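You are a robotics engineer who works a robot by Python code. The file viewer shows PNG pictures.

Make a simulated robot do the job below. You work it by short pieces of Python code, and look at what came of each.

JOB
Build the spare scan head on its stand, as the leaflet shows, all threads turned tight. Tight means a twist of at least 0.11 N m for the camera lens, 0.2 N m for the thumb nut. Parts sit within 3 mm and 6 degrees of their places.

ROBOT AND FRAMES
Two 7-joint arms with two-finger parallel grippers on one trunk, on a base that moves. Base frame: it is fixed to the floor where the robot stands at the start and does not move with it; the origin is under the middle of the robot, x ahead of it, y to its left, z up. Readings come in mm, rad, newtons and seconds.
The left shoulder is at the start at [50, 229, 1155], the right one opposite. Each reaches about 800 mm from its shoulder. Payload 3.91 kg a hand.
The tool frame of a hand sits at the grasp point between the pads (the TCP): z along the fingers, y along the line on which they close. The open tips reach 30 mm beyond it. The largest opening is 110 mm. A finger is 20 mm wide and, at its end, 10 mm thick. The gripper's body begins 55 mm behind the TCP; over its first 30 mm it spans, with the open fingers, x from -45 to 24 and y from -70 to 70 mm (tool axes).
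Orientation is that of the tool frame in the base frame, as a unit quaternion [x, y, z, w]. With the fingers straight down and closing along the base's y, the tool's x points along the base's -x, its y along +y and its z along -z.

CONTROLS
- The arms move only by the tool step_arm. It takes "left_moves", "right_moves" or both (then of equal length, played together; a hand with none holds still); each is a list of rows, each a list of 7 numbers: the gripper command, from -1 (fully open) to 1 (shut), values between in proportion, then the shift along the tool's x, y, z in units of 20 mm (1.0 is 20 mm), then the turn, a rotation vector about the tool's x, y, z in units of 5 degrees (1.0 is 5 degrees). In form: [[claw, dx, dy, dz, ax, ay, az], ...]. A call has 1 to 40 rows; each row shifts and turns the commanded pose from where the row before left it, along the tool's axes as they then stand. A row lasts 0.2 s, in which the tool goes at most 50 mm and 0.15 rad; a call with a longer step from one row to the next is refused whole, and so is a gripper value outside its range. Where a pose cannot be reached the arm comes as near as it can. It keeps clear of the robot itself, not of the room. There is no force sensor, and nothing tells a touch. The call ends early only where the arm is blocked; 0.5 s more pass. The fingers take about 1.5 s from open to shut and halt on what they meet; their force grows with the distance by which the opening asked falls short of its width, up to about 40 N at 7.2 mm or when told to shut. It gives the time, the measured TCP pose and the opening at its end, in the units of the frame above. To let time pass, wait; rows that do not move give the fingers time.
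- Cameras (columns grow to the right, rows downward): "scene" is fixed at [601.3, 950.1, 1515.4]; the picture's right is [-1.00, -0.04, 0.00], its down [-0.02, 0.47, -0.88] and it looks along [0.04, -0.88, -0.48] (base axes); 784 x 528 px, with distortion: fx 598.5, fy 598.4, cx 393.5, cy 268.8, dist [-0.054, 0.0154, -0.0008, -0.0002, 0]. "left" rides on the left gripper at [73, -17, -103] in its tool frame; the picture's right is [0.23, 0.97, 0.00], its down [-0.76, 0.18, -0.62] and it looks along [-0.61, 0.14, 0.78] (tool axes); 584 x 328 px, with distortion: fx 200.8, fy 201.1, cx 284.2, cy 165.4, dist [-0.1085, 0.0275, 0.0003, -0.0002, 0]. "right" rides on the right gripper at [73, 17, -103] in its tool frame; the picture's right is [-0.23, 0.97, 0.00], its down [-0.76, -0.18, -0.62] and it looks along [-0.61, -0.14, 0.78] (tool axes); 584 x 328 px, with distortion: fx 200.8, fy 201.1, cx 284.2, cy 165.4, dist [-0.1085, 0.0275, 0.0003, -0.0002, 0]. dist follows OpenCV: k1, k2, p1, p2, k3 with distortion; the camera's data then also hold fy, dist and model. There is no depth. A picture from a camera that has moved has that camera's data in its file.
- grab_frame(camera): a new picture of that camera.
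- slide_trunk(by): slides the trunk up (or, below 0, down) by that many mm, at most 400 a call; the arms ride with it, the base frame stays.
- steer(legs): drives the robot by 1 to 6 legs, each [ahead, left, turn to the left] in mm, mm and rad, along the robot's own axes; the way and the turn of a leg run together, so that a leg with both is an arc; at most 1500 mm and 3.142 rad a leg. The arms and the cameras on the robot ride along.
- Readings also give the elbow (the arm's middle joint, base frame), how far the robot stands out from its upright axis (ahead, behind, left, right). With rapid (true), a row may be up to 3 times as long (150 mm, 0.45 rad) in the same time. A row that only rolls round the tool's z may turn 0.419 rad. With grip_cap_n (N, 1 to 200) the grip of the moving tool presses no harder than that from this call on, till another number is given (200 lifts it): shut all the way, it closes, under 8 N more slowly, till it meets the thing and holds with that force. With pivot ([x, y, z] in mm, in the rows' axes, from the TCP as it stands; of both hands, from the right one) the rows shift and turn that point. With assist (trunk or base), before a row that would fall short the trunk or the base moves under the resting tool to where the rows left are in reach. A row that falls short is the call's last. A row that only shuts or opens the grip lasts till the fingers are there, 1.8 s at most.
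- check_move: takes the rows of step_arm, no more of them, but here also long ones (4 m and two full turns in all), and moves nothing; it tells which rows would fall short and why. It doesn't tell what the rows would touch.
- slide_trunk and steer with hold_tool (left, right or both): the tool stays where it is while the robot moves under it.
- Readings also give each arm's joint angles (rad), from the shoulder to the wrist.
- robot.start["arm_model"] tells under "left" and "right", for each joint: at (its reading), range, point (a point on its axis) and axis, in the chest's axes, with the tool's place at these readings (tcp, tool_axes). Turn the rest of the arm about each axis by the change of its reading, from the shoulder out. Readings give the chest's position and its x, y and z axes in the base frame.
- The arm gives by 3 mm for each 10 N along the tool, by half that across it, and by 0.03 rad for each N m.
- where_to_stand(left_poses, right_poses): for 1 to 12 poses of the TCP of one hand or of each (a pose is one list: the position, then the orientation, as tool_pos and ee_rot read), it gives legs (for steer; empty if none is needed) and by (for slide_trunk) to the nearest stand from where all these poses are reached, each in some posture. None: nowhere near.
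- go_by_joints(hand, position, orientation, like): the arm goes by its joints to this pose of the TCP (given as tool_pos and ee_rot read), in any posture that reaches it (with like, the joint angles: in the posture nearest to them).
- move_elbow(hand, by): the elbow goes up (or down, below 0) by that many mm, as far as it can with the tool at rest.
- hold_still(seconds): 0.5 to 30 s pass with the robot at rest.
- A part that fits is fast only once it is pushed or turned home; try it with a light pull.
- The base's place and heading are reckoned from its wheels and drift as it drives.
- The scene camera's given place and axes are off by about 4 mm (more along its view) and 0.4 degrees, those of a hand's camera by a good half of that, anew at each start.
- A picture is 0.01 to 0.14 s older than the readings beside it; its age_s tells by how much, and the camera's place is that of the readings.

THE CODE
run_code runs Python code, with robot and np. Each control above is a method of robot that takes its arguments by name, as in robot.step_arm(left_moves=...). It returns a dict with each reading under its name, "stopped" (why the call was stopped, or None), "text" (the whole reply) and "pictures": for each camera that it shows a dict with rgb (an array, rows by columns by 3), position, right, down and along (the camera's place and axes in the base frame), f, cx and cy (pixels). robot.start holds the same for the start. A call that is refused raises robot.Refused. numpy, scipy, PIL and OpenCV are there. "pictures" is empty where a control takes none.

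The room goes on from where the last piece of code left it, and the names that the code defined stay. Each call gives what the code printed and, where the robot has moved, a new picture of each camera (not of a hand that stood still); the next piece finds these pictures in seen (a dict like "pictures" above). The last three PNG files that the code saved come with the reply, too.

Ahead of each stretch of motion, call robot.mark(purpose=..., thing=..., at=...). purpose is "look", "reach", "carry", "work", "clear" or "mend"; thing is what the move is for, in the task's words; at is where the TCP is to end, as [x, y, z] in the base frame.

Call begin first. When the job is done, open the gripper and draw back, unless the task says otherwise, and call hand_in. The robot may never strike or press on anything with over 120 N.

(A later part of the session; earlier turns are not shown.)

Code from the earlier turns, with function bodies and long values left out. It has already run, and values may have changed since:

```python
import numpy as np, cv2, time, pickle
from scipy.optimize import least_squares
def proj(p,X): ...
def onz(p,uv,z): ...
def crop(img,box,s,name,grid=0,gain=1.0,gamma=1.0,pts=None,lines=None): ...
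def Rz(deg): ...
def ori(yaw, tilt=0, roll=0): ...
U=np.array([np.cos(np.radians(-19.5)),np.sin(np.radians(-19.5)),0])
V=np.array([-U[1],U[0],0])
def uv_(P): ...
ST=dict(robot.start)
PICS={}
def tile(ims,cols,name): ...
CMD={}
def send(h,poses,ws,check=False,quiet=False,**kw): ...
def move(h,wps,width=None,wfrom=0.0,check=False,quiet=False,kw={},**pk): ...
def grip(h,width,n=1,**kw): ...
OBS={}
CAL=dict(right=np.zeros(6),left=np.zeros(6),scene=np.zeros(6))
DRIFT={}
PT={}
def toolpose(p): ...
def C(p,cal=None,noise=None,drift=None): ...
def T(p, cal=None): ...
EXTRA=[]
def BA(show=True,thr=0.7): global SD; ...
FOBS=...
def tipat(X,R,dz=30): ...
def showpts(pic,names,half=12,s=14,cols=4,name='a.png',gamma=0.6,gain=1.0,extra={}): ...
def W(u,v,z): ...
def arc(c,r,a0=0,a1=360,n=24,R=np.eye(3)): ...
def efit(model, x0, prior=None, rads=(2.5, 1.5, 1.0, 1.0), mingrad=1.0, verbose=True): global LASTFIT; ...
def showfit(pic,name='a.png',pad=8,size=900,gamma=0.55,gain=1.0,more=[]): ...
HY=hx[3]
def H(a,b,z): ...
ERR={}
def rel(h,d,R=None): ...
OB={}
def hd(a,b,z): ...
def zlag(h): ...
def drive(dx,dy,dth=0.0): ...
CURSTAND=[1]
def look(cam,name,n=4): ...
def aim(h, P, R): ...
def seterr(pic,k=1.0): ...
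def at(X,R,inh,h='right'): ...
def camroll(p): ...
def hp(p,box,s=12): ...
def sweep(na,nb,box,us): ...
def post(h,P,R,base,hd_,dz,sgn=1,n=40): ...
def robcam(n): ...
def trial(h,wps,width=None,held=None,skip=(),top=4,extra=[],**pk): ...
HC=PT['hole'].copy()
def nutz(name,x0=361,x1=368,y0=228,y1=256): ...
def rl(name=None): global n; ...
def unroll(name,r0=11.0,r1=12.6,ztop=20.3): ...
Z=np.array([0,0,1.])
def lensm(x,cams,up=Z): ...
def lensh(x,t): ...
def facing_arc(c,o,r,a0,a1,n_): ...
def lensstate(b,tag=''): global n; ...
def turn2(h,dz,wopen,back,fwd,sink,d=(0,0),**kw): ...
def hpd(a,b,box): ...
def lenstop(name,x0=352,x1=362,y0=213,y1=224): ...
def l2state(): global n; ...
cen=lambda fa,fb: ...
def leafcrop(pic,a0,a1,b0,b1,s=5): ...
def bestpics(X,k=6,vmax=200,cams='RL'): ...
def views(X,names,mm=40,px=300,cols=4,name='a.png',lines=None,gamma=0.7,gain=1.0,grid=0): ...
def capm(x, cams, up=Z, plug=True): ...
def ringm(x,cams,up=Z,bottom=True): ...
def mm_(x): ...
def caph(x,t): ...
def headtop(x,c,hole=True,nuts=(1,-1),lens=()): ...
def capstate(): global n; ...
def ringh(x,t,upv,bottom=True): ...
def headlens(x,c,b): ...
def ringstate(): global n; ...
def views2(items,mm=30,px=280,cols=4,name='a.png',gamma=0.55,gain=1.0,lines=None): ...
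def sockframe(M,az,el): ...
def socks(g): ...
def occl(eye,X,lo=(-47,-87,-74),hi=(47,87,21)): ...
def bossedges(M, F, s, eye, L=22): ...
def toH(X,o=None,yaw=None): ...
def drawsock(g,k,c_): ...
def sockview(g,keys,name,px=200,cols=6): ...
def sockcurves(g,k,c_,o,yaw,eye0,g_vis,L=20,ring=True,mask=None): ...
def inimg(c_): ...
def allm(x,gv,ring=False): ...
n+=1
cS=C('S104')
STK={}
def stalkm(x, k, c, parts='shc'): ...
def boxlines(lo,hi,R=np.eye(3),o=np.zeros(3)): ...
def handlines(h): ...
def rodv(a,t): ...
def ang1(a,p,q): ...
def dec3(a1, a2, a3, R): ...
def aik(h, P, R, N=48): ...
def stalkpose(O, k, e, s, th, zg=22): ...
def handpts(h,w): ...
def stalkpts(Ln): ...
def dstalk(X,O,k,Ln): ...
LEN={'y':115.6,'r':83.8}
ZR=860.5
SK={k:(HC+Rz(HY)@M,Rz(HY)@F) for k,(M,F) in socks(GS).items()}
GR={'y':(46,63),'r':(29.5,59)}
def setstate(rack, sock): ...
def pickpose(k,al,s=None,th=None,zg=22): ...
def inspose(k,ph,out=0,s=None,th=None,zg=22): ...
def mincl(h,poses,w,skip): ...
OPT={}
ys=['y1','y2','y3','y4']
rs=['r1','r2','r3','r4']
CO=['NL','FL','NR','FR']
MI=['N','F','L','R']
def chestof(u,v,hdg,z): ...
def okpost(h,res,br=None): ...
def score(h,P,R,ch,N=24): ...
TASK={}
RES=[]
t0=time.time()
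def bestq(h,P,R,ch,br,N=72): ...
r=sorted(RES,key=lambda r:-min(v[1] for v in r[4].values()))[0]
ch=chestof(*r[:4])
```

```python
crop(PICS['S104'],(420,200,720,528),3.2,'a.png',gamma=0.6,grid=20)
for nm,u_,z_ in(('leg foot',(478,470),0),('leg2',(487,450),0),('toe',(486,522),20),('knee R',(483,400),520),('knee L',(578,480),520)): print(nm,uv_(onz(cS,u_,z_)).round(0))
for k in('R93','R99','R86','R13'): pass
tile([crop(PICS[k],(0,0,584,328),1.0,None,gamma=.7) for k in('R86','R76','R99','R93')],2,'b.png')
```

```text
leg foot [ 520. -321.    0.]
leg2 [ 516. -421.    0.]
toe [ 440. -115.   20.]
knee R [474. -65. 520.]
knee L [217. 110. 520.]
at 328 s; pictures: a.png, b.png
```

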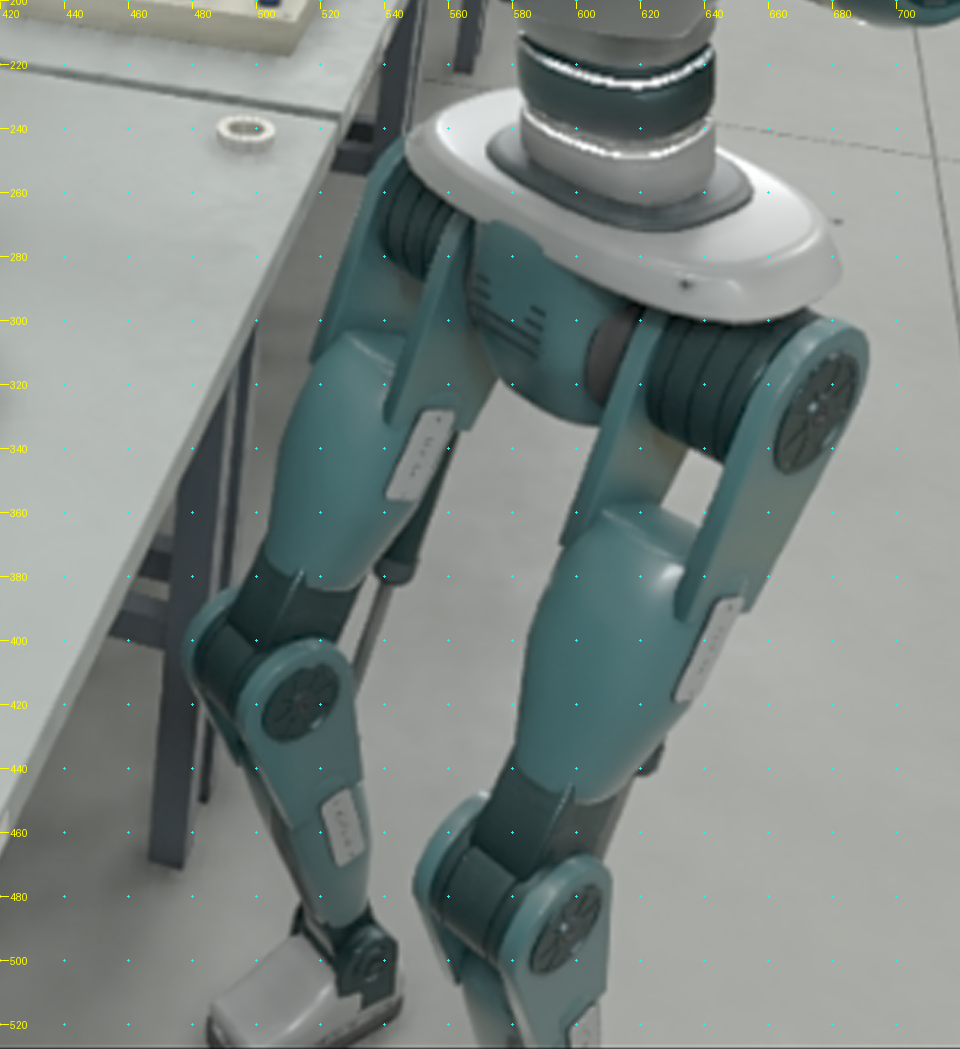

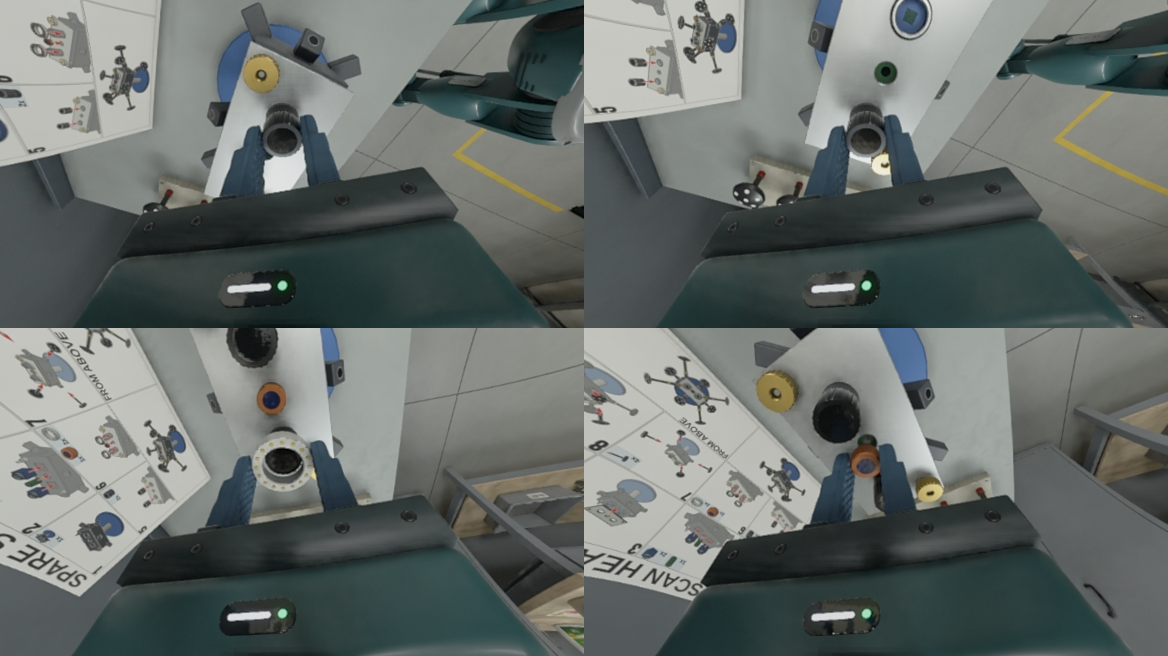

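```python
print('shelf',[uv_(onz(C('R99'),(447,143),z_)).round(0) for z_ in(0,100)],uv_(onz(C('R93'),(490,85),0)).round(0))
RING1=np.array([393.8,-460.7,850.4])
for st in((225,20,-13,1245),(235,20,-13,1245),(225,35,-16,1245),(225,5,-10,1245)):
    ch=chestof(*st); S={k:np.max([score('left',P_,R_,ch,48) for a,P_,R_ in TASK[k]],0) for k in TASK}
    print(st,' '.join(f'{k}:{v[0]:.2f}' for k,v in S.items()))
    for nm,P_,R_ in(('ring1',RING1+[0,0,22],ori(-30)),('ring1',RING1+[0,0,22],ori(0)),('lensR',H(0,-40,55),ori(71)),('lensR',H(0,-40,110),ori(71)),('lensR',H(0,-40,55),ori(-109))): print('   ',nm,bestq('right',P_,R_,ch,1))
```

```text
shelf [array([-401., 1157.,    0.]), array([-314., 1072.,  100.])] [-373. 1165.    0.]
(225, 20, -13, 1245) y1:0.76 y2:0.83 y3:0.90 y4:0.57 r1:0.81 r2:0.88 r3:0.90 r4:0.98 NL:0.62 FL:0.66 NR:0.37 FR:0.26 N:0.41 F:0.63 L:0.42 R:0.58
    ring1 (np.float64(0.52), array([ 1.03,  1.02, -1.55,  2.  , -2.02,  1.29, -2.15]), array([ 314., -497., 1153.]))
    ring1 (np.float64(0.42), array([ 1.42,  0.98, -2.03,  2.  , -1.92,  1.09, -2.58]), array([ 347., -496., 1208.]))
    lensR (np.float64(-0.02), array([ 1.65, -0.42, -1.58,  0.89, -1.49,  1.59,  2.65]), array([ 522., -134., 1266.]))
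    lensR (np.float64(-0.03), array([ 1.81, -0.44, -1.59,  0.84, -1.33,  1.62,  2.62]), array([ 514., -129., 1308.]))
    lensR (np.float64(-0.02), array([ 1.65, -0.42, -1.58,  0.89, -1.49,  1.59, -0.49]), array([ 522., -134., 1266.]))
(235, 20, -13, 1245) y1:0.71 y2:0.82 y3:0.93 y4:0.62 r1:0.78 r2:0.87 r3:0.92 r4:1.01 NL:0.59 FL:0.67 NR:0.37 FR:0.26 N:0.40 F:0.59 L:0.43 R:0.61
    ring1 (np.float64(0.48), array([ 1.03,  1.05, -1.56,  2.03, -2.03,  1.28, -2.14]), array([ 318., -499., 1156.]))
    ring1 (np.float64(0.44), array([ 1.43,  0.99, -2.06,  2.03, -1.94,  1.08, -2.56]), array([ 352., -499., 1211.]))
    lensR (np.float64(0.0), array([ 1.66, -0.4 , -1.59,  0.96, -1.47,  1.57,  2.7 ]), array([ 533., -141., 1270.]))
    lensR (np.float64(-0.01), array([ 1.78, -0.41, -1.54,  0.92, -1.39,  1.64,  2.67]), array([ 527., -137., 1302.]))
    lensR (np.float64(0.0), array([ 1.66, -0.4 , -1.59,  0.96, -1.47,  1.57, -0.45]), array([ 533., -141., 1270.]))
(225, 35, -16, 1245) y1:0.69 y2:0.81 y3:0.89 y4:0.68 r1:0.79 r2:0.85 r3:0.91 r4:0.94 NL:0.56 FL:0.70 NR:0.36 FR:0.27 N:0.39 F:0.59 L:0.43 R:0.60
    ring1 (np.float64(0.58), array([ 1.03,  0.98, -1.53,  1.94, -2.  ,  1.31, -2.23]), array([ 298., -481., 1149.]))
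    ring1 (np.float64(0.36), array([ 1.5 ,  0.91, -2.11,  1.94, -1.86,  1.03, -2.64]), array([ 340., -480., 1220.]))
    lensR (np.float64(-0.04), array([ 1.65, -0.44, -1.58,  0.88, -1.48,  1.58,  2.61]), array([ 512., -128., 1267.]))
    lensR (np.float64(-0.06), array([ 1.81, -0.46, -1.6 ,  0.84, -1.32,  1.62,  2.58]), array([ 504., -122., 1309.]))
    lensR (np.float64(-0.04), array([ 1.65, -0.44, -1.58,  0.88, -1.48,  1.58, -0.53]), array([ 512., -128., 1267.]))
(225, 5, -10, 1245) y1:0.81 y2:0.86 y3:0.74 y4:0.44 r1:0.83 r2:0.93 r3:0.96 r4:0.90 NL:0.68 FL:0.63 NR:0.38 FR:0.24 N:0.44 F:0.67 L:0.42 R:0.56
    ring1 (np.float64(0.46), array([ 1.03,  1.06, -1.57,  2.05, -2.04,  1.28, -2.08]), array([ 331., -511., 1158.]))
    ring1 (np.float64(0.46), array([ 1.44,  1.01, -2.08,  2.05, -1.95,  1.07, -2.5 ]), array([ 366., -509., 1213.]))
    lensR (np.float64(0.0), array([ 1.64, -0.4 , -1.57,  0.9 , -1.5 ,  1.59,  2.69]), array([ 531., -140., 1265.]))
    lensR (np.float64(-0.01), array([ 1.8 , -0.41, -1.59,  0.85, -1.34,  1.62,  2.66]), array([ 524., -135., 1307.]))
    lensR (np.float64(0.0), array([ 1.64, -0.4 , -1.57,  0.9 , -1.5 ,  1.59, -0.45]), array([ 531., -140., 1265.]))
at 328 s; pictures: none, as the robot has not moved
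```

```python
chn=(np.array([213.,-182,1245]),Rz(34))
for dz in(0,40):
  for tl in(0,8,14):
    o=[]
    for yaw in range(-180,180,15):
        R_=ori(yaw,tl); P_=tipat(RING1+[0,0,-7],R_)[0]; b=bestq('right',P_,R_,(chn[0]+[0,0,dz],chn[1]),1)
        if b: o.append((b[0],yaw,b[1],b[2]))
    o.sort(key=lambda x:-x[0]); print(dz,tl,o[:1])
RES=[]
for u_ in(225,250):
  for v_ in(-50,-20,10):
    for hg in(-10,-5,0,5,10):
        for z_ in(1190,1245):
            ch=chestof(u_,v_,hg,z_); S={k:np.max([score('left',P_,R_,ch)[0] for a,P_,R_ in TASK[k]]) for k in TASK}
            S['ring']=max(score('right',RING1+[0,0,22],ori(y_),ch)[0] for y_ in(-30,0,150)); S['lens']=max(min(score('right',H(0,-40,z__),ori(y_),ch)[0] for z__ in(55,100)) for y_ in(71,-109))
            RES.append((u_,v_,hg,z_,S))
for r in sorted(RES,key=lambda r:-min(r[4].values()))[:8]: print('  ',r[:4],round(min(r[4].values()),2),' '.join(f'{k}:{v:.2f}' for k,v in r[4].items()))
```

```text
0 0 [(np.float64(-0.04), -180, array([-1.13,  1.8 , -0.81,  2.55,  2.66,  0.94,  2.63]), array([ 754., -333., 1256.]))]
0 8 [(np.float64(0.03), 75, array([-1.03,  1.79, -1.01,  2.48,  2.33,  0.88, -1.61]), array([ 751., -339., 1262.]))]
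0 14 [(np.float64(0.1), 90, array([-1.  ,  1.83, -1.07,  2.42,  2.09,  0.79, -1.64]), array([ 754., -332., 1270.]))]
40 0 [(np.float64(0.04), -180, array([ 0.36,  1.61, -2.17,  2.43,  2.82,  0.85,  2.36]), array([ 720., -388., 1276.]))]
40 8 [(np.float64(0.15), 75, array([-0.99,  1.64, -0.94,  2.37,  2.45,  0.79, -1.75]), array([ 732., -372., 1278.]))]
40 14 [(np.float64(0.21), 90, array([-0.73,  1.67, -1.22,  2.3 ,  2.2 ,  0.66, -1.79]), array([ 733., -370., 1289.]))]
   (250, 10, -5, 1245) 0.18 y1:0.77 y2:0.87 y3:0.84 y4:0.56 r1:0.82 r2:0.81 r3:1.04 r4:0.96 NL:0.63 FL:0.64 NR:0.33 FR:0.19 N:0.44 F:0.64 L:0.47 R:0.59 ring:0.33 lens:0.18
   (250, 10, -5, 1190) 0.15 y1:0.70 y2:0.81 y3:0.89 y4:0.73 r1:0.75 r2:0.83 r3:0.92 r4:1.10 NL:0.56 FL:0.68 NR:0.37 FR:0.15 N:0.44 F:0.65 L:0.35 R:0.51 ring:0.22 lens:0.17
   (250, -20, 0, 1245) 0.15 y1:0.84 y2:0.62 y3:0.70 y4:0.21 r1:0.90 r2:0.86 r3:1.11 r4:0.81 NL:0.73 FL:0.62 NR:0.34 FR:0.15 N:0.48 F:0.62 L:0.47 R:0.59 ring:0.25 lens:0.19
   (250, -20, 0, 1190) 0.13 y1:0.79 y2:0.83 y3:0.86 y4:0.47 r1:0.76 r2:0.84 r3:1.01 r4:0.93 NL:0.69 FL:0.59 NR:0.37 FR:0.15 N:0.47 F:0.62 L:0.40 R:0.59 ring:0.13 lens:0.18
   (225, 10, -5, 1190) 0.1 y1:0.72 y2:0.85 y3:0.88 y4:0.61 r1:0.79 r2:0.86 r3:0.91 r4:1.01 NL:0.64 FL:0.64 NR:0.40 FR:0.10 N:0.51 F:0.66 L:0.41 R:0.55 ring:0.30 lens:0.12
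   (225, 10, -5, 1245) 0.09 y1:0.84 y2:0.89 y3:0.82 y4:0.41 r1:0.86 r2:0.92 r3:0.96 r4:0.86 NL:0.71 FL:0.63 NR:0.37 FR:0.09 N:0.50 F:0.67 L:0.45 R:0.56 ring:0.40 lens:0.14
   (250, -20, -5, 1245) 0.07 y1:0.80 y2:0.71 y3:0.74 y4:0.32 r1:0.85 r2:0.80 r3:0.90 r4:0.86 NL:0.71 FL:0.61 NR:0.36 FR:0.22 N:0.40 F:0.64 L:0.45 R:0.58 ring:0.30 lens:0.07
   (250, 10, -10, 1245) 0.06 y1:0.77 y2:0.84 y3:0.74 y4:0.61 r1:0.77 r2:0.89 r3:0.96 r4:1.01 NL:0.59 FL:0.63 NR:0.31 FR:0.25 N:0.38 F:0.56 L:0.41 R:0.62 ring:0.39 lens:0.06
at 328 s; pictures: none, as the robot has not moved
```

```python
for st in((240,0,5,1245),(240,10,8,1245),(225,0,8,1245),(225,10,10,1245),(240,20,10,1245),(225,20,5,1245)):
    ch=chestof(*st); print(st,[(y_,bestq('right',RING1+[0,0,22],ori(y_),ch,1)[:2]) for y_ in(-50,-20)],[bestq('right',H(0,-40,z__),ori(71),ch,1)[:2] for z__ in(55,)])
```

```text
(240, 0, 5, 1245) [(-50, (np.float64(0.24), array([ 0.03,  1.38, -0.69,  2.27, -2.17,  1.23, -1.64]))), (-20, (np.float64(0.24), array([ 0.03,  1.38, -0.69,  2.27, -2.17,  1.23, -2.16])))] [(np.float64(0.21), array([ 2.13, -0.19, -2.24,  1.32, -0.74,  1.1 ,  2.75]))]
(240, 10, 8, 1245) [(-50, (np.float64(0.22), array([-0.59,  1.34, -0.06,  2.29, -2.19,  1.23, -1.71]))), (-20, (np.float64(0.22), array([-0.59,  1.34, -0.06,  2.29, -2.19,  1.23, -2.23])))] [(np.float64(0.25), array([ 2.2 , -0.14, -2.32,  1.42, -0.68,  1.03,  2.74]))]
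(225, 0, 8, 1245) [(-50, (np.float64(0.25), array([-0.29,  1.36, -0.35,  2.26, -2.17,  1.24, -1.67]))), (-20, (np.float64(0.25), array([-0.29,  1.36, -0.35,  2.26, -2.17,  1.24, -2.2 ])))] [(np.float64(0.24), array([ 2.11, -0.12, -2.25,  1.32, -0.78,  1.11,  2.76]))]
(225, 10, 10, 1245) [(-50, (np.float64(0.25), array([-0.89,  2.  , -0.09,  2.27, -2.15,  0.64, -1.25]))), (-20, (np.float64(0.25), array([-0.89,  2.  , -0.09,  2.27, -2.15,  0.64, -1.77])))] [(np.float64(0.24), array([ 2.18, -0.09, -2.33,  1.4 , -0.71,  1.05,  2.74]))]
(240, 20, 10, 1245) [(-50, (np.float64(0.22), array([-0.91,  2.19, -0.24,  2.29, -2.37,  0.45, -0.95]))), (-20, (np.float64(0.22), array([-0.91,  2.19, -0.24,  2.29, -2.37,  0.45, -1.47])))] [(np.float64(0.23), array([ 2.22, -0.07, -2.34,  1.5 , -0.7 ,  1.  ,  2.77]))]
(225, 20, 5, 1245) [(-50, (np.float64(0.3), array([-0.2 ,  1.33, -0.38,  2.21, -2.14,  1.27, -1.77]))), (-20, (np.float64(0.3), array([-0.2 ,  1.33, -0.38,  2.21, -2.14,  1.27, -2.3 ])))] [(np.float64(0.27), array([ 2.12, -0.13, -2.25,  1.33, -0.77,  1.11,  2.72]))]
at 328 s; pictures: none, as the robot has not moved
```

```python
setstate(ys+rs,[])
NB=(228,22,5)
cur_uv=uv_(np.r_[ST['robot x, y, heading'][:2],0]); hnow=np.degrees(ST['robot x, y, heading'][2])+19.5
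Pn_=np.r_[ST['robot x, y, heading'][:2],0]+Rz(hnow-NB[2])@(RING1*[1,1,0]-W(NB[0],NB[1],0))+[0,0,1010]; print(uv_(Pn_),hnow)
Rn_=ori(-50+hnow-NB[2])
wps=[rel('right',[0,0,55]),aim('right',H(5,-110,112),ori(45)),(Pn_,Rn_)]
ok=trial('right',wps,58,top=6,skip=('lens1',),blend=18)
if ok:
    robot.mark(purpose='clear',thing='ring light',at=[float(x) for x in wps[0][0]])
    s=rel('right',[0,0,-1.2]); send('right',[s,s],[0,56],quiet=True)
    robot.mark(purpose='reach',thing='second ring light',at=[float(x) for x in RING1+[0,0,22]])
    move('right',wps,64,wfrom=0.3,blend=18)
    n+=1; p=look('right',f'R{n}',3); q=look('scene',f'S{n}',6); pl_=look('left',f'L{n}',3); print(n)
    uv=proj(C('S0'),H(0,0,25)); crop(q,(uv[0]-30,uv[1]-25,uv[0]+25,uv[1]+25),14,'b.png',gamma=0.7,grid=5)
```

```text
[ 703.38  -95.14 1010.  ] 53.476397251257815
clearance: [('studs', (10.2, 1, 'tip')), ('mod1', (18.7, 1, 'tip')), ('lensR', (28.4, 4, 'tip')), ('cap', (31.3, 1, 'tip')), ('head', (38.7, 1, 'tip')), ('boss', (53.0, 1, 'tip'))]
12 rows: every row is in reach
right t=331.3 P=[ 628.9 -325.9 1009.4] err=[-2.38 -1.42 -0.6 ] rot_err(deg,tool)=[-0.23 -0.11 -0.03] fk-cmd=[-2.08 -0.84 -0.2 ] w=64.4 q=[ 1.38  1.7  -1.58  2.43 -1.7   1.42 -1.77] elbow=[540.1, -610.9, 1243.3] chest=[213.6, -182.0, 1242.4] stopped=None
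105
at 331 s; pictures: scene, right, b.png
```

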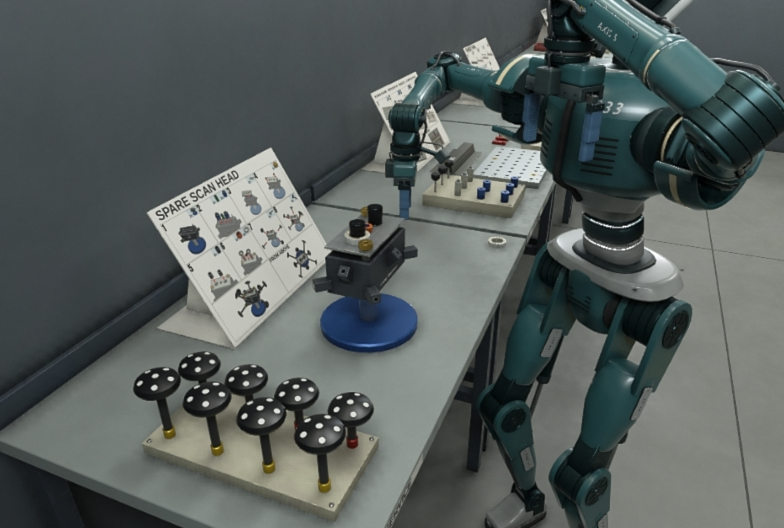

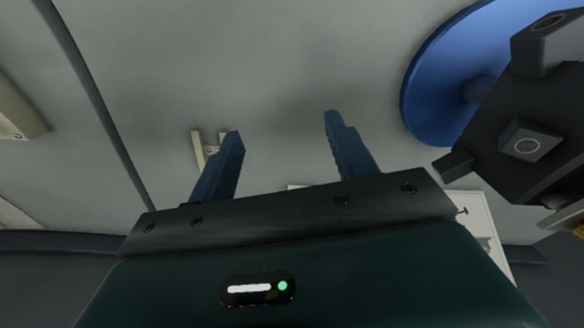

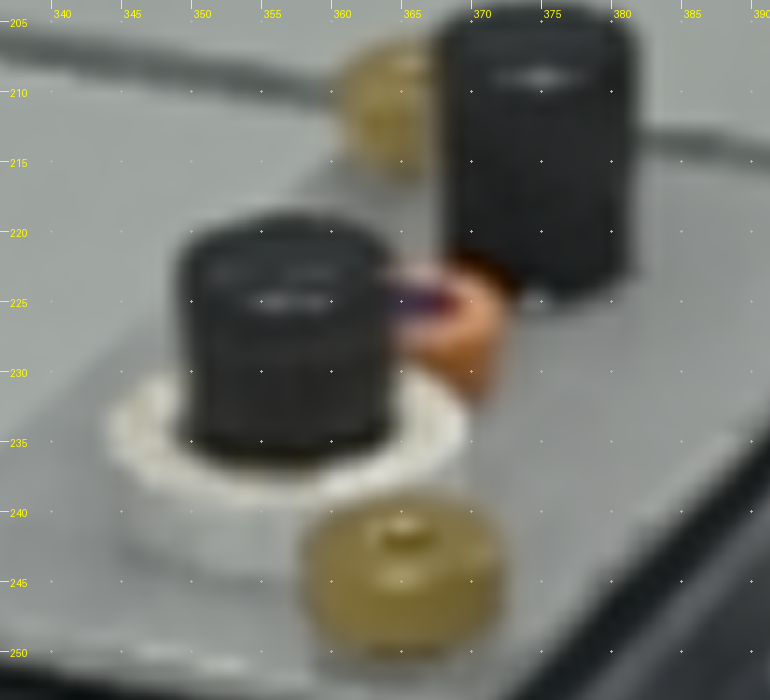

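```python
b0=np.array(ST['robot x, y, heading']); tgt=aim('none',W(NB[0],NB[1],0),np.eye(3))[0]; dth=np.radians(NB[2]-19.5+0.47)-b0[2]; print(tgt[:2]-b0[:2],dth)
robot.mark(purpose='reach',thing='second ring light',at=[float(x) for x in RING1+[0,0,22]])
r=drive(*(tgt[:2]-b0[:2]),dth)
CURSTAND[0]=4; DRIFT[4]=DRIFT[3].copy()
n+=1; p=look('right',f'R{n}',3); q=look('scene',f'S{n}',4); pl_=look('left',f'L{n}',3); print(n,C(p)['P'],uv_(C(p)['P']))
CMD['right']=toolpose(p); CMD['left']=toolpose(pl_); ERR.pop('right',None); ERR.pop('left',None)
c=C(p); crop(p,(0,0,584,328),2,'a.png',gamma=.7,lines=[proj(c,arc(RING1,22.8,n=40))]); crop(pl_,(0,0,584,328),2,'b.png',gamma=.7)
```

```text
[  6.6  129.87] -0.8378696940548044
t: 333.7
left_tool_pos: [508.2, -29.5, 1279.4]
left_ee_rot: [0.13, 0.991, 0.001, 0.0]
left_width: 109.9
left_joint angles: [1.991, 0.552, -1.155, 2.077, 2.229, -1.902, 1.717]
left_elbow: [606.1, 235.3, 1363.5]
right_tool_pos: [384.2, -461.2, 1009.9]
right_ee_rot: [0.427, 0.904, 0.001, 0.002]
right_width: 64.4
right_joint angles: [1.382, 1.698, -1.576, 2.431, -1.702, 1.424, -1.778]
right_elbow: [113.3, -583.1, 1244.5]
trunk travel left (down, up): [-462.0, 41.0]
robot x, y, heading: [223.6, -50.5, -0.258]
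stands out: [362.0, 295.0, 443.0, 601.0]
chest position: [221.5, -52.5, 1242.3]
chest axes: [[0.966, -0.2586, 0.0003], [0.2586, 0.966, 0.0001], [-0.0003, 0.0, 1.0]]
106 [ 382.22 -463.45 1009.48] [ 515.   -309.28 1009.48]
at 334 s; pictures: scene, right, left, a.png, b.png
```

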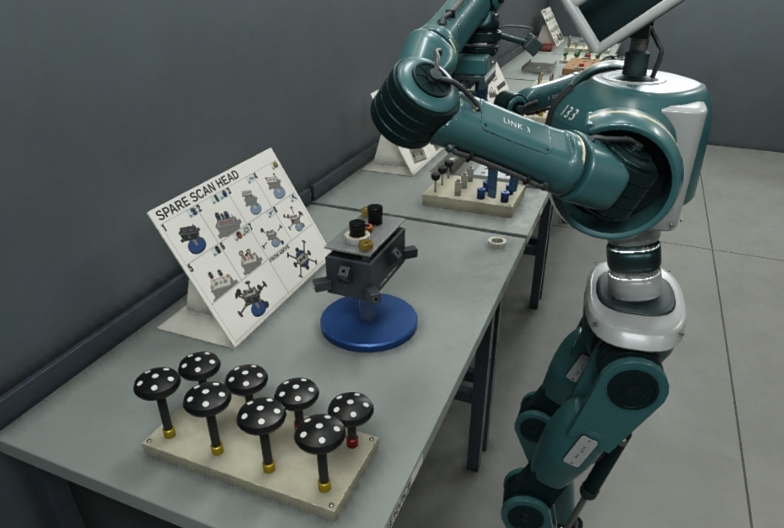

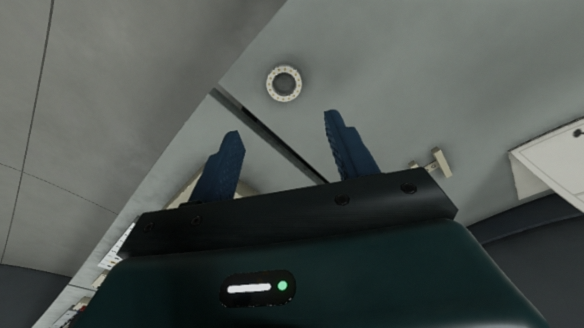

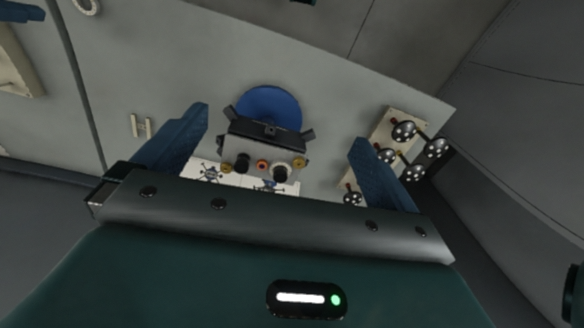

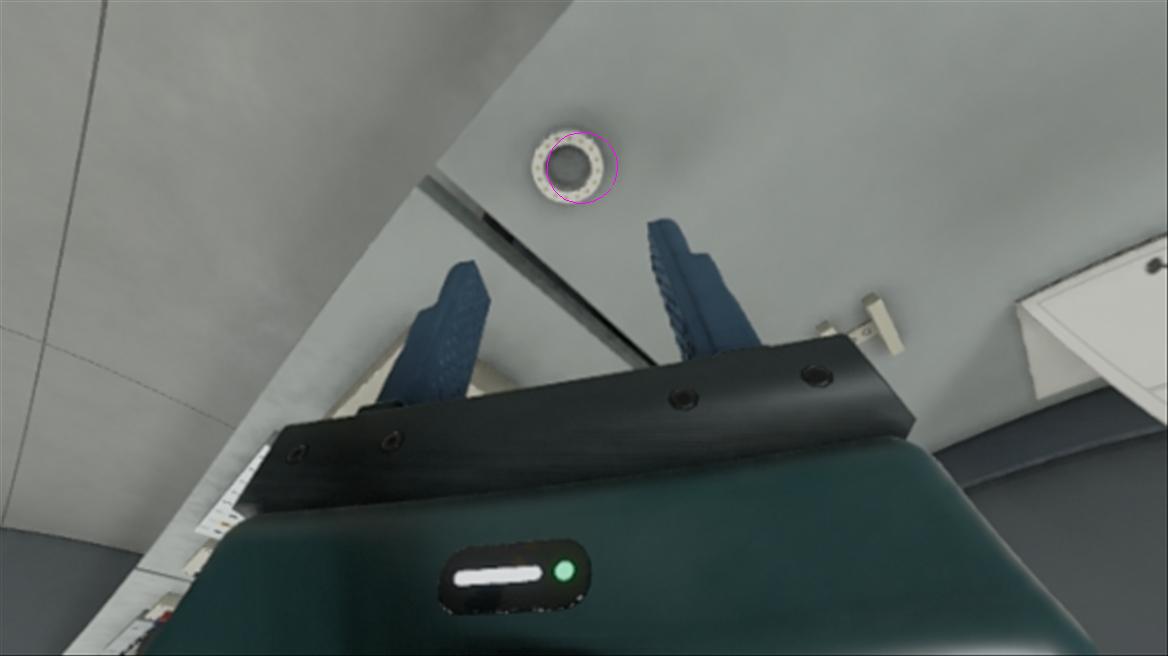

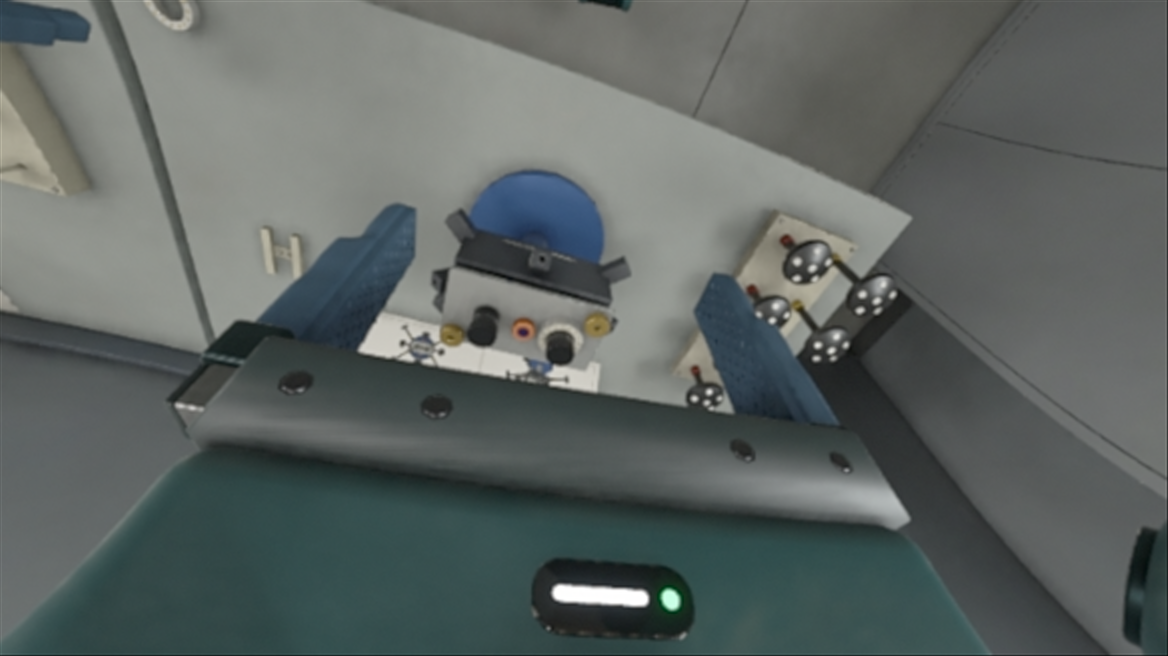

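```python
print(list(PT)); print({k:list(v) for k,v in OBS.items()}); print(CAL,DRIFT); print(FOBS[:20]); print(len(EXTRA))
print('side wall',[uv_(onz(C('L106'),u_,0)).round(0) for u_ in((437,95),(470,60),(510,2))])
```

```text
['m1bNR', 'm1bNL', 'm1tNR', 'm1tFL', 'm1ring', 'cap', 'ring2', 'lens2', 'm1bFL', 'p1a', 'p1b', 'p1c', 'p1d', 'p2c', 'p2d', 'cFL', 'studR', 'sockN', 'hole', 'laser', 'plate', 'ring1', 'nut1', 'm1tFR', 'nut2', 'led0', 'led2', 'led4', 'led6', 'led8', 'led10', 'led12', 'led14', 'p2a', 'p2b', 'studL', 'sockL', 'lfBL', 'm2ring', 'lfBR', 'hole19', 'ringL']
{'m1bNR': ['R2', 'R1', 'S0', 'R3'], 'm1bNL': ['R2', 'R1', 'S0', 'R3'], 'm1tNR': ['R2', 'R1', 'S0', 'R3'], 'm1tFR': ['R2', 'R3'], 'm1tFL': ['R2', 'R1', 'S0', 'R3'], 'm1ring': ['R2', 'R1', 'S0', 'L0', 'R3'], 'cap': ['R2', 'R1', 'S0', 'L0', 'R3', 'R5', 'R8', 'R10', 'R19'], 'ring2': ['R2', 'R1', 'S0', 'L0', 'R5', 'R10', 'R13', 'R39'], 'lens2': ['R2', 'R1'], 'nut2': ['R2', 'R3', 'R39'], 'm1bFL': ['R1', 'S0'], 'p1a': ['R1', 'S0', 'R5', 'R10'], 'p1b': ['R1', 'S0', 'R5', 'R10'], 'p1c': ['R1', 'S0', 'R5'], 'p1d': ['R1', 'S0', 'R5'], 'p2c': ['R1', 'S0', 'R16'], 'p2d': ['R1', 'S0', 'R16'], 'cFL': ['R1', 'S0'], 'studR': ['R1', 'S0', 'R5'], 'sockN': ['R1', 'S0', 'R5', 'R16', 'R26', 'L39', 'R42'], 'hole': ['R1', 'S0', 'R5', 'R10', 'R16'], 'laser': ['R1', 'S0', 'R0', 'L0', 'R13', 'R5', 'R14'], 'plate': ['R1', 'R0', 'L0', 'R5', 'R13', 'R14', 'R19'], 'ring1': ['S0', 'R0', 'L0', 'R13', 'R19'], 'nut1': ['S0', 'R0', 'L0', 'R13', 'R19', 'R24'], 'led0': ['R3', 'R2', 'R19'], 'led2': ['R3', 'R2', 'R19'], 'led4': ['R3', 'R2', 'R19'], 'led6': ['R3', 'R2', 'R19'], 'led8': ['R3', 'R2', 'R19'], 'led10': ['R3', 'R2', 'R8', 'R19'], 'led12': ['R3', 'R2', 'R8', 'R19'], 'led14': ['R3', 'R2', 'R8', 'R19'], 'p2a': ['R5', 'R1'], 'p2b': ['R5',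 'R1', 'R16'], 'studL': ['R5', 'S0', 'R13', 'R16', 'R23'], 'sockL': ['R5', 'S0'], 'lfBL': ['R5', 'S0', 'R1'], 'm2ring': ['R8', 'R1'], 'sockF': ['R16'], 'lfBR': ['R1', 'R16', 'R26', 'R39'], 'hole19': ['R26', 'L39', 'R23', 'R42'], 'ringL': ['R42', 'R23', 'R26']}
{'right': array([ 0.56,  0.96, -0.4 , -0.15, -0.09, -0.05]), 'left': array([-1.16,  1.3 ,  2.41,  0.02, -0.05, -0.16]), 'scene': array([-12.43,   1.45,   4.82,  -0.07,  -0.06,   0.6 ])} {0: array([-1.34,  6.2 ,  0.8 ]), 2: array([ 0.59, -0.85, -0.05]), 3: array([ 1.38, -4.95, -0.47]), 4: array([ 1.38, -4.95, -0.47])}
[('right', [10, -55, 30], (210.2, 135.9), 0.7), ('right', [-10, -55, 30], (219.6, 155.6), 0.7), ('right', [10, 55, 30], (355.4, 104.8), 0.7), ('right', [-10, 55, 30], (355.8, 129), 0.7), ('left', [10, -55, 30], (208.2, 104), 0.7), ('left', [-10, -55, 30], (207.6, 128), 0.7), ('left', [10, 55, 30], (356, 135.6), 0.7), ('left', [-10, 55, 30], (346.3, 155.2), 0.7)]
8
side wall [array([ 513., 1317.,    0.]), array([ 242., 1365.,    0.]), array([ -50., 1323.,    0.])]
at 334 s; pictures: none, as the robot has not moved
```

```python
LM=dict(capw=H(0,0,31.6),nutL=H(-30,70,33),nutR=H(30,-70,33),sN=SK['N'][0],**{k:STK[k] for k in('r1','y1','y2','r4')})
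showpts('L106',list(LM),half=12,s=11,cols=4,name='a.png',extra=LM)
showpts('R106',['lfBR','ring1'],half=16,s=11,cols=2,name='b.png'); print(PT['lfBR'],SD['lfBR'],SD['ring1'])
```

```text
[ 809.04 -369.21  845.22] [0.66 0.61 1.24] [0.6  0.68 0.51]
at 334 s; pictures: a.png, b.png
```

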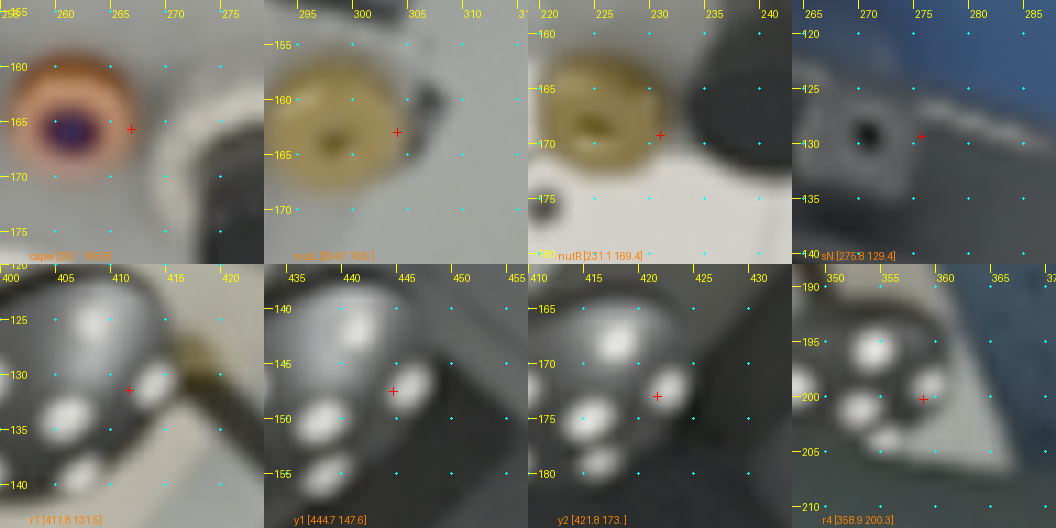

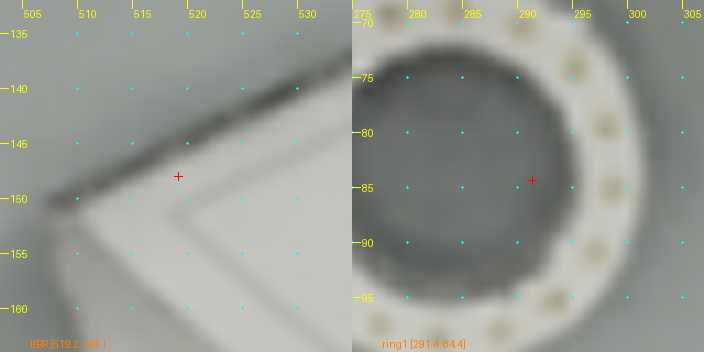

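```python
c=C('R106'); x=efit(lambda x:ringm(x,[c],bottom=False),np.r_[onz(c,(284,83.5),850.3),22.75,15.38,10.2],prior=[4,4,.3,.1,.1,.2],rads=(2,1.5,1)); ur=proj(c,x[:3])
KO={'L106':[(LM['capw'],(261.5,166)),(LM['nutL'],(298.4,163.7)),(LM['nutR'],(224.2,168.5)),(LM['sN'],(270.9,129.3)),(STK['r1'],(405.8,133.9)),(STK['y1'],(438.2,150.1)),(STK['y2'],(415.7,175.1)),(STK['r4'],(353.3,201.2))],
    'R106':[(RING1,ur),(PT['lfBR'],(508.5,150.6))]}
def f(d): return np.concatenate([(proj(C(k,drift=d),np.array([o[0] for o in O]))-np.array([o[1] for o in O])).ravel() for k,O in KO.items()])
s=least_squares(f,DRIFT[4],loss='soft_l1'); print(s.x,s.fun.round(1)); DRIFT[4]=s.x
c=C('R106'); X1=onz(c,ur,850.3); print(X1,RING1,c['P'])
Rr=aim('right',X1,ori(-50))[1]; G=aim('right',*tipat(X1+[0,0,-7.6],ori(-50)))
trial('right',[(G[0]+[0,0,22],G[1]),G],64)
```

```text
fit [ 384.79 -464.38  850.34   22.88   15.34   10.2 ] sd [0.09 0.11 0.3  0.08 0.06 0.2 ]
  per-curve mean/rms/used [(0.01, 0.16, 28), (-0.01, 0.15, 24)]
[2.17 6.87 0.86] [-0.2 -0.4  0.  -0.2  1.1  0.  -0.1  0.1  0.8  0.2  0.7  0.6  0.2  0.5  0.1  0.4 -0.8  0.4  0.1  1.7]
[ 394.56 -459.79  850.3 ] [ 393.8 -460.7  850.4] [ 391.97 -458.91 1009.48]
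clearance: [('table', (2.7, 5, 'tip')), ('boss', (304.1, 5, 'body')), ('head', (329.8, 5, 'body')), ('mod1', (330.0, 3, 'body'))]
5 rows: every row is in reach
at 334 s; pictures: scene
```

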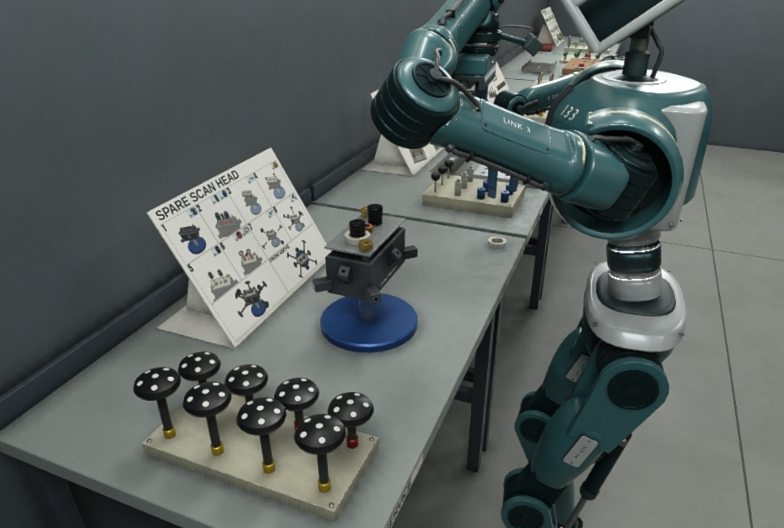

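```python
robot.mark(purpose='reach',thing='second ring light',at=[float(x) for x in G[0]])
move('right',[(G[0]+[0,0,18],G[1])],64,quiet=True)
n+=1; p=look('right',f'R{n}',3); c=C(p)
x=efit(lambda x:ringm(x,[c]),np.r_[X1,22.75,15.38,10.2],prior=[4,4,.7,.05,.05,.2],rads=(4,3,1.5,1))
d=aim('right',*tipat(x[:3]+[0,0,-7.6],c['R']))[0]-aim('right',c['P'],c['R'])[0]; print(d)
assert np.abs(d[:2]).max()<5 and 14<-d[2]<22
move('right',[rel('right',d)],64,v=16,quiet=True)
grip('right',0,grip_cap_n=30)
n+=1; p=look('right',f'R{n}',3); c=C(p); t=T(p); upr=c['R'].T@Z; print(n,c['P'],upr)
xring=efit(lambda x:ringh(x,t,upr),c['R'].T@(x[:3]-c['P']),prior=[2,2,.8],rads=(3,2,1.5,1)); showfit(p['name'],'a.png',size=500)
seterr(p['name'],0.7)
```

```text
fit [ 393.9  -459.89  850.2    22.74   15.38   10.33] sd [0.09 0.16 0.33 0.05 0.04 0.16]
  per-curve mean/rms/used [(0.01, 0.26, 27), (-0.01, 0.25, 24), (-0.0, 0.12, 10), (-0.04, 0.21, 8)]
[ -0.6   -1.16 -17.53]
right t=337.1 P=[ 385.7 -462.5  873. ] err=[-0.26  0.67 -0.17] rot_err(deg,tool)=[-0.31 -0.11  0.22] fk-cmd=[0.72 0.58 0.37] w=44.6 q=[ 1.09  1.5  -1.79  2.22 -2.07  1.05 -1.65] elbow=[161.4, -592.3, 1218.0] chest=[221.7, -52.6, 1242.3] stopped=None
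108 [ 393.53 -460.1   872.35] [-0.  0. -1.]
fit [ 0.65  0.11 21.86] sd [0.11 0.07 0.23]
  per-curve mean/rms/used [(-0.1, 0.36, 11), (0.15, 0.18, 10), (-0.01, 0.31, 24), (-0.01, 0.08, 10), (-0.2, 0.28, 8)]
at 337 s; pictures: scene, right, a.png
```

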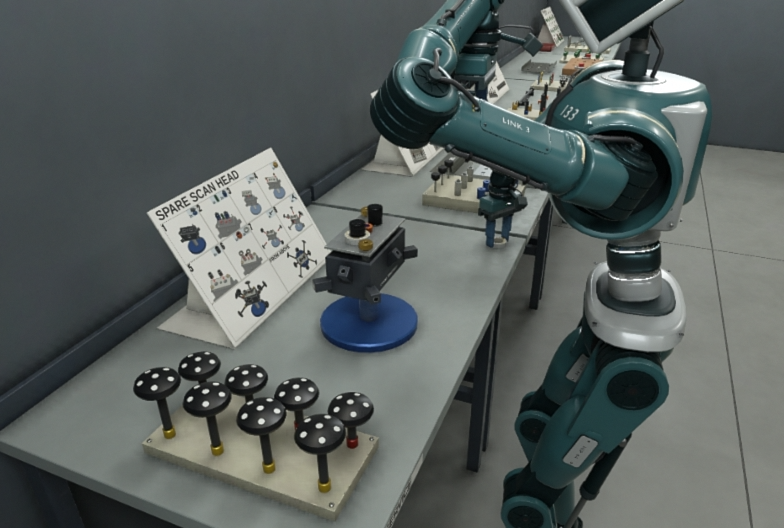

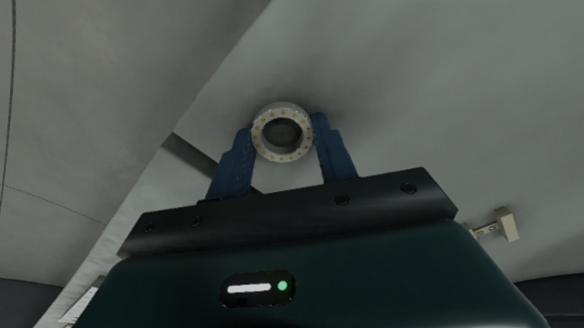

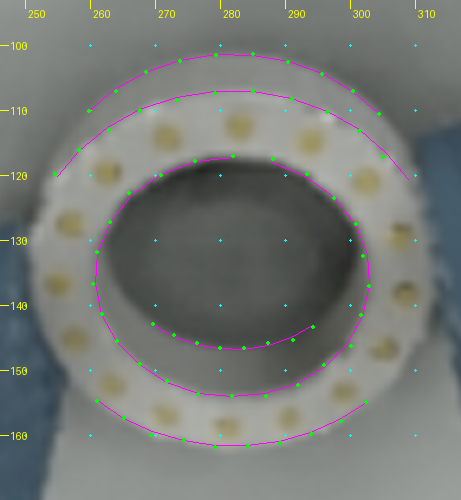

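```python
Rh=ori(-109); held=np.concatenate([arc(xring+[0,0,z],22.8,n=16) for z in(0,10.2)])
hov=H(0,-40,69.7)
wps=[rel('right',[0,0,35]),at(W(590,-180,1060),ori(-70),xring),at(H(-15,-110,110),ori(-100),xring),at(hov+[0,0,22],Rh,xring),at(hov,Rh,xring)]
ok=trial('right',wps+[at(H(0,-40,28),Rh,xring)],46,held,top=7,blend=15)
if ok:
    robot.mark(purpose='carry',thing='second ring light',at=[float(x) for x in at(H(0,-40,32),Rh,xring)[0]])
    move('right',wps,blend=15)
    n+=1; p=look('right',f'R{n}',3); q=look('scene',f'S{n}',4); pl_=look('left',f'L{n}',3); c=C(p); t=T(p); free=zlag('right'); print(n,free,c['P']+c['R']@xring-hov)
    xring2=efit(lambda x:ringh(x,t,upr),xring,prior=[1,1,.5],rads=(1.5,1,1))
    crop(p,(215,0,345,175),6,'a.png',gamma=0.6,grid=10,lines=[proj(c,arc(H(0,-40,z),r,n=48)) for z,r in((22,14),(54.5,14.3))]+[proj(c,arc(H(0,0,31.6),6.6,n=30)),proj(c,arc(H(0,40,54.5),14.3,n=30))])
```

```text
clearance: [('mod1', (-2.2, 16, 'held')), ('lensR', (-0.2, 16, 'held')), ('cap', (6.2, 16, 'held')), ('studs', (7.4, 16, 'tip')), ('table', (11.4, 1, 'held')), ('head', (17.8, 16, 'held')), ('lens1', (34.2, 15, 'held'))]
16 rows: every row is in reach
right t=341.1 P=[ 679.3 -119.2 1120.5] err=[ 1.94 -0.29  0.9 ] rot_err(deg,tool)=[0.11 0.1  0.09] fk-cmd=[ 2.55 -0.13  0.31] w=44.6 q=[ 1.7   0.06 -1.51  1.34 -1.46  1.67 -0.2 ] elbow=[509.7, -365.3, 1278.5] chest=[221.9, -52.3, 1238.6] stopped=None
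109 [ 2.25 -0.21  0.6 ] [ 1.95 -0.22  0.95]
fit [ 0.69 -0.02 21.83] sd [0.12 0.07 0.22]
  per-curve mean/rms/used [(-0.14, 0.24, 10), (0.11, 0.22, 10), (-0.04, 0.35, 24), (0.11, 0.16, 10), (-0.19, 0.17, 8)]
at 341 s; pictures: scene, right, a.png
```

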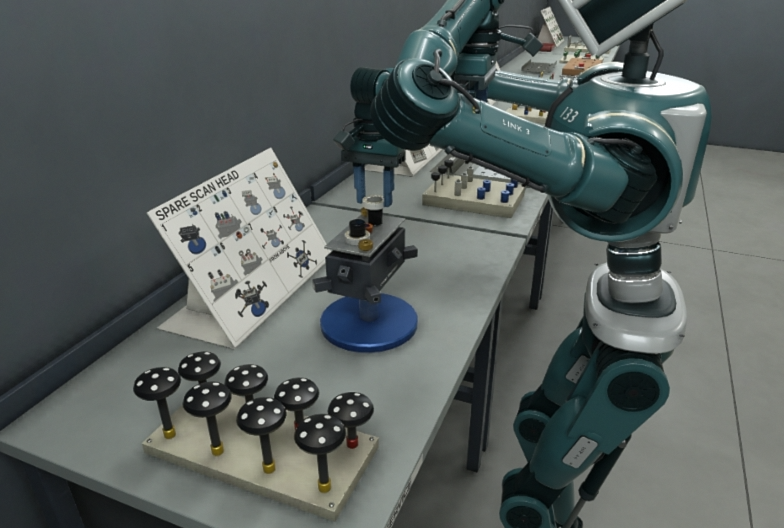

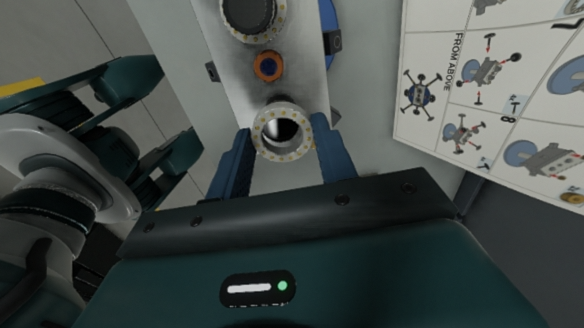

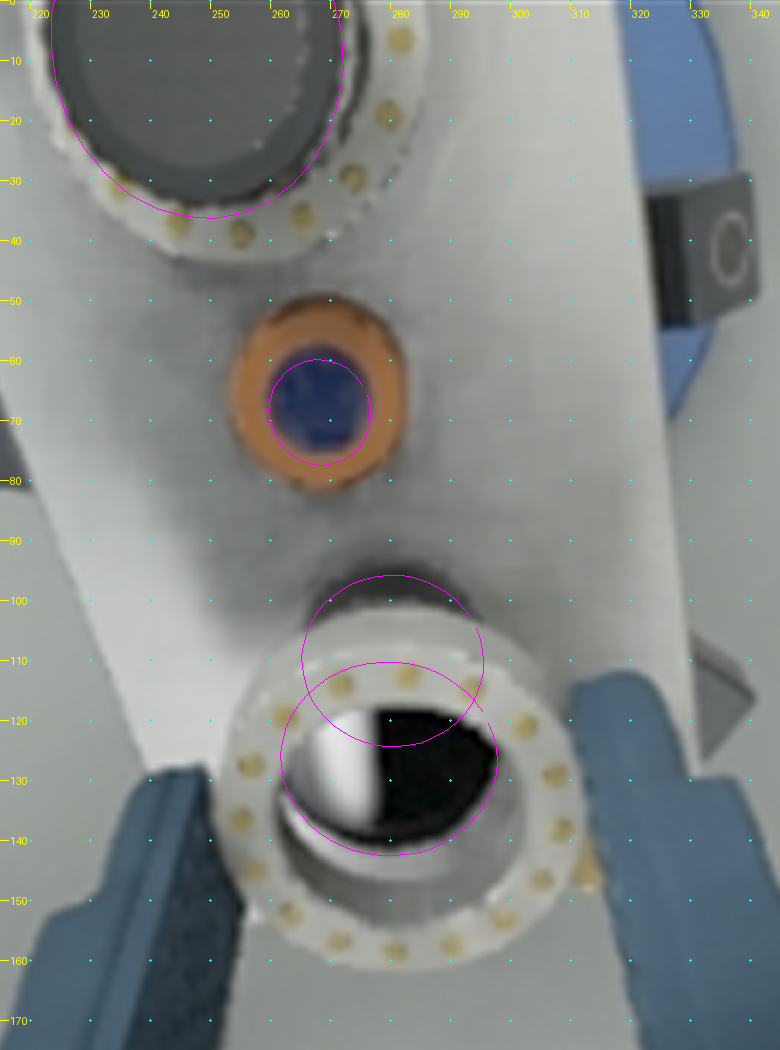

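```python
y=efit(lambda x:headlens(x,c,-40),np.r_[HC+hd(0,1.5,1.5),HY,52.6],prior=[2,2,.6,.4,.3],rads=(2.0,1.5,1,1)); showfit(p['name'],'a.png',size=800)
rc=c['P']+c['R']@(xring*.6+xring2*.4)
Lt=y[:3]+Rz(y[3])@[0,-40,y[4]]; print(Lt, Lt-rc, c['R'].T@(Lt-rc))
y2=efit(lambda x:headlens(x,c,-40)[1:2],y,prior=[2,2,.1,.01,.01]); Lt2=y2[:3]+Rz(y2[3])@[0,-40,y2[4]]; print(Lt2-rc,c['R'].T@(Lt2-rc))
```

```text
fit [ 693.85  -71.82 1028.86  -18.79   54.33] sd [0.11 0.09 0.46 0.12 0.34]
  per-curve mean/rms/used [(0.3, 0.18, 5), (0.05, 0.22, 14), (0.25, 0.31, 16), (-0.01, 0.23, 10), (0.18, 0.21, 8)]
[ 680.97 -109.69 1083.19] [ -1.12   1.7  -14.94] [ 1.24 -1.55 14.94]
fit [ 693.63  -71.7  1028.86  -18.79   54.33] sd [0.12 0.12 0.1  0.01 0.01]
  per-curve mean/rms/used [(-0.0, 0.15, 14)]
[ -1.34   1.82 -14.94] [ 1.28 -1.8  14.95]
at 341 s; pictures: a.png
```

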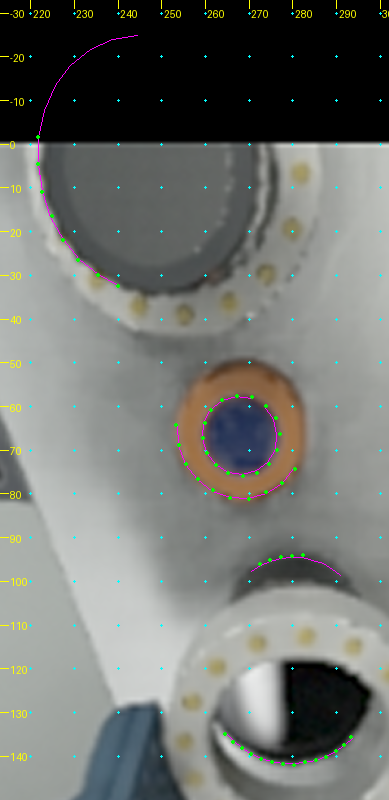

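```python
d=CMD['right'][1]@np.array([1.0,-1.65,0.]); d[2]=0; z0=CMD['right'][0][2]
robot.mark(purpose='work',thing='second ring light',at=[float(x) for x in CMD['right'][0]+d+[0,0,-38.6]])
ps=[rel('right',d*k+[0,0,-z]) for k,z in((1,1.5),(1,3.5),(1,5.5),(1,8),(1,10))]
send('right',ps,[0]*len(ps),quiet=True); lg=zlag('right')-free; print(lg)
if lg[2]<1.2:
    ps=[rel('right',[0,0,-z]) for z in(4,10,16,21,25,28,31,33.5)]
    send('right',ps,[0]*len(ps),quiet=True)
p,q=ringstate(); crop(p,(235,80,335,175),8,'a.png',gamma=0.6)
uv=proj(C('S0'),H(0,-20,25)); crop(q,(uv[0]-30,uv[1]-25,uv[0]+25,uv[1]+25),14,'b.png',gamma=0.7,grid=5)
```

```text
[ 0.41 -0.75  0.63]
110 lag [0.05 0.68 5.03] cmd dz -43.5 ring in hand [ 0.59  0.06 21.82] ring top in head [  0.39 -37.88  32.36] w 44.5
at 344 s; pictures: scene, right, a.png, b.png
```

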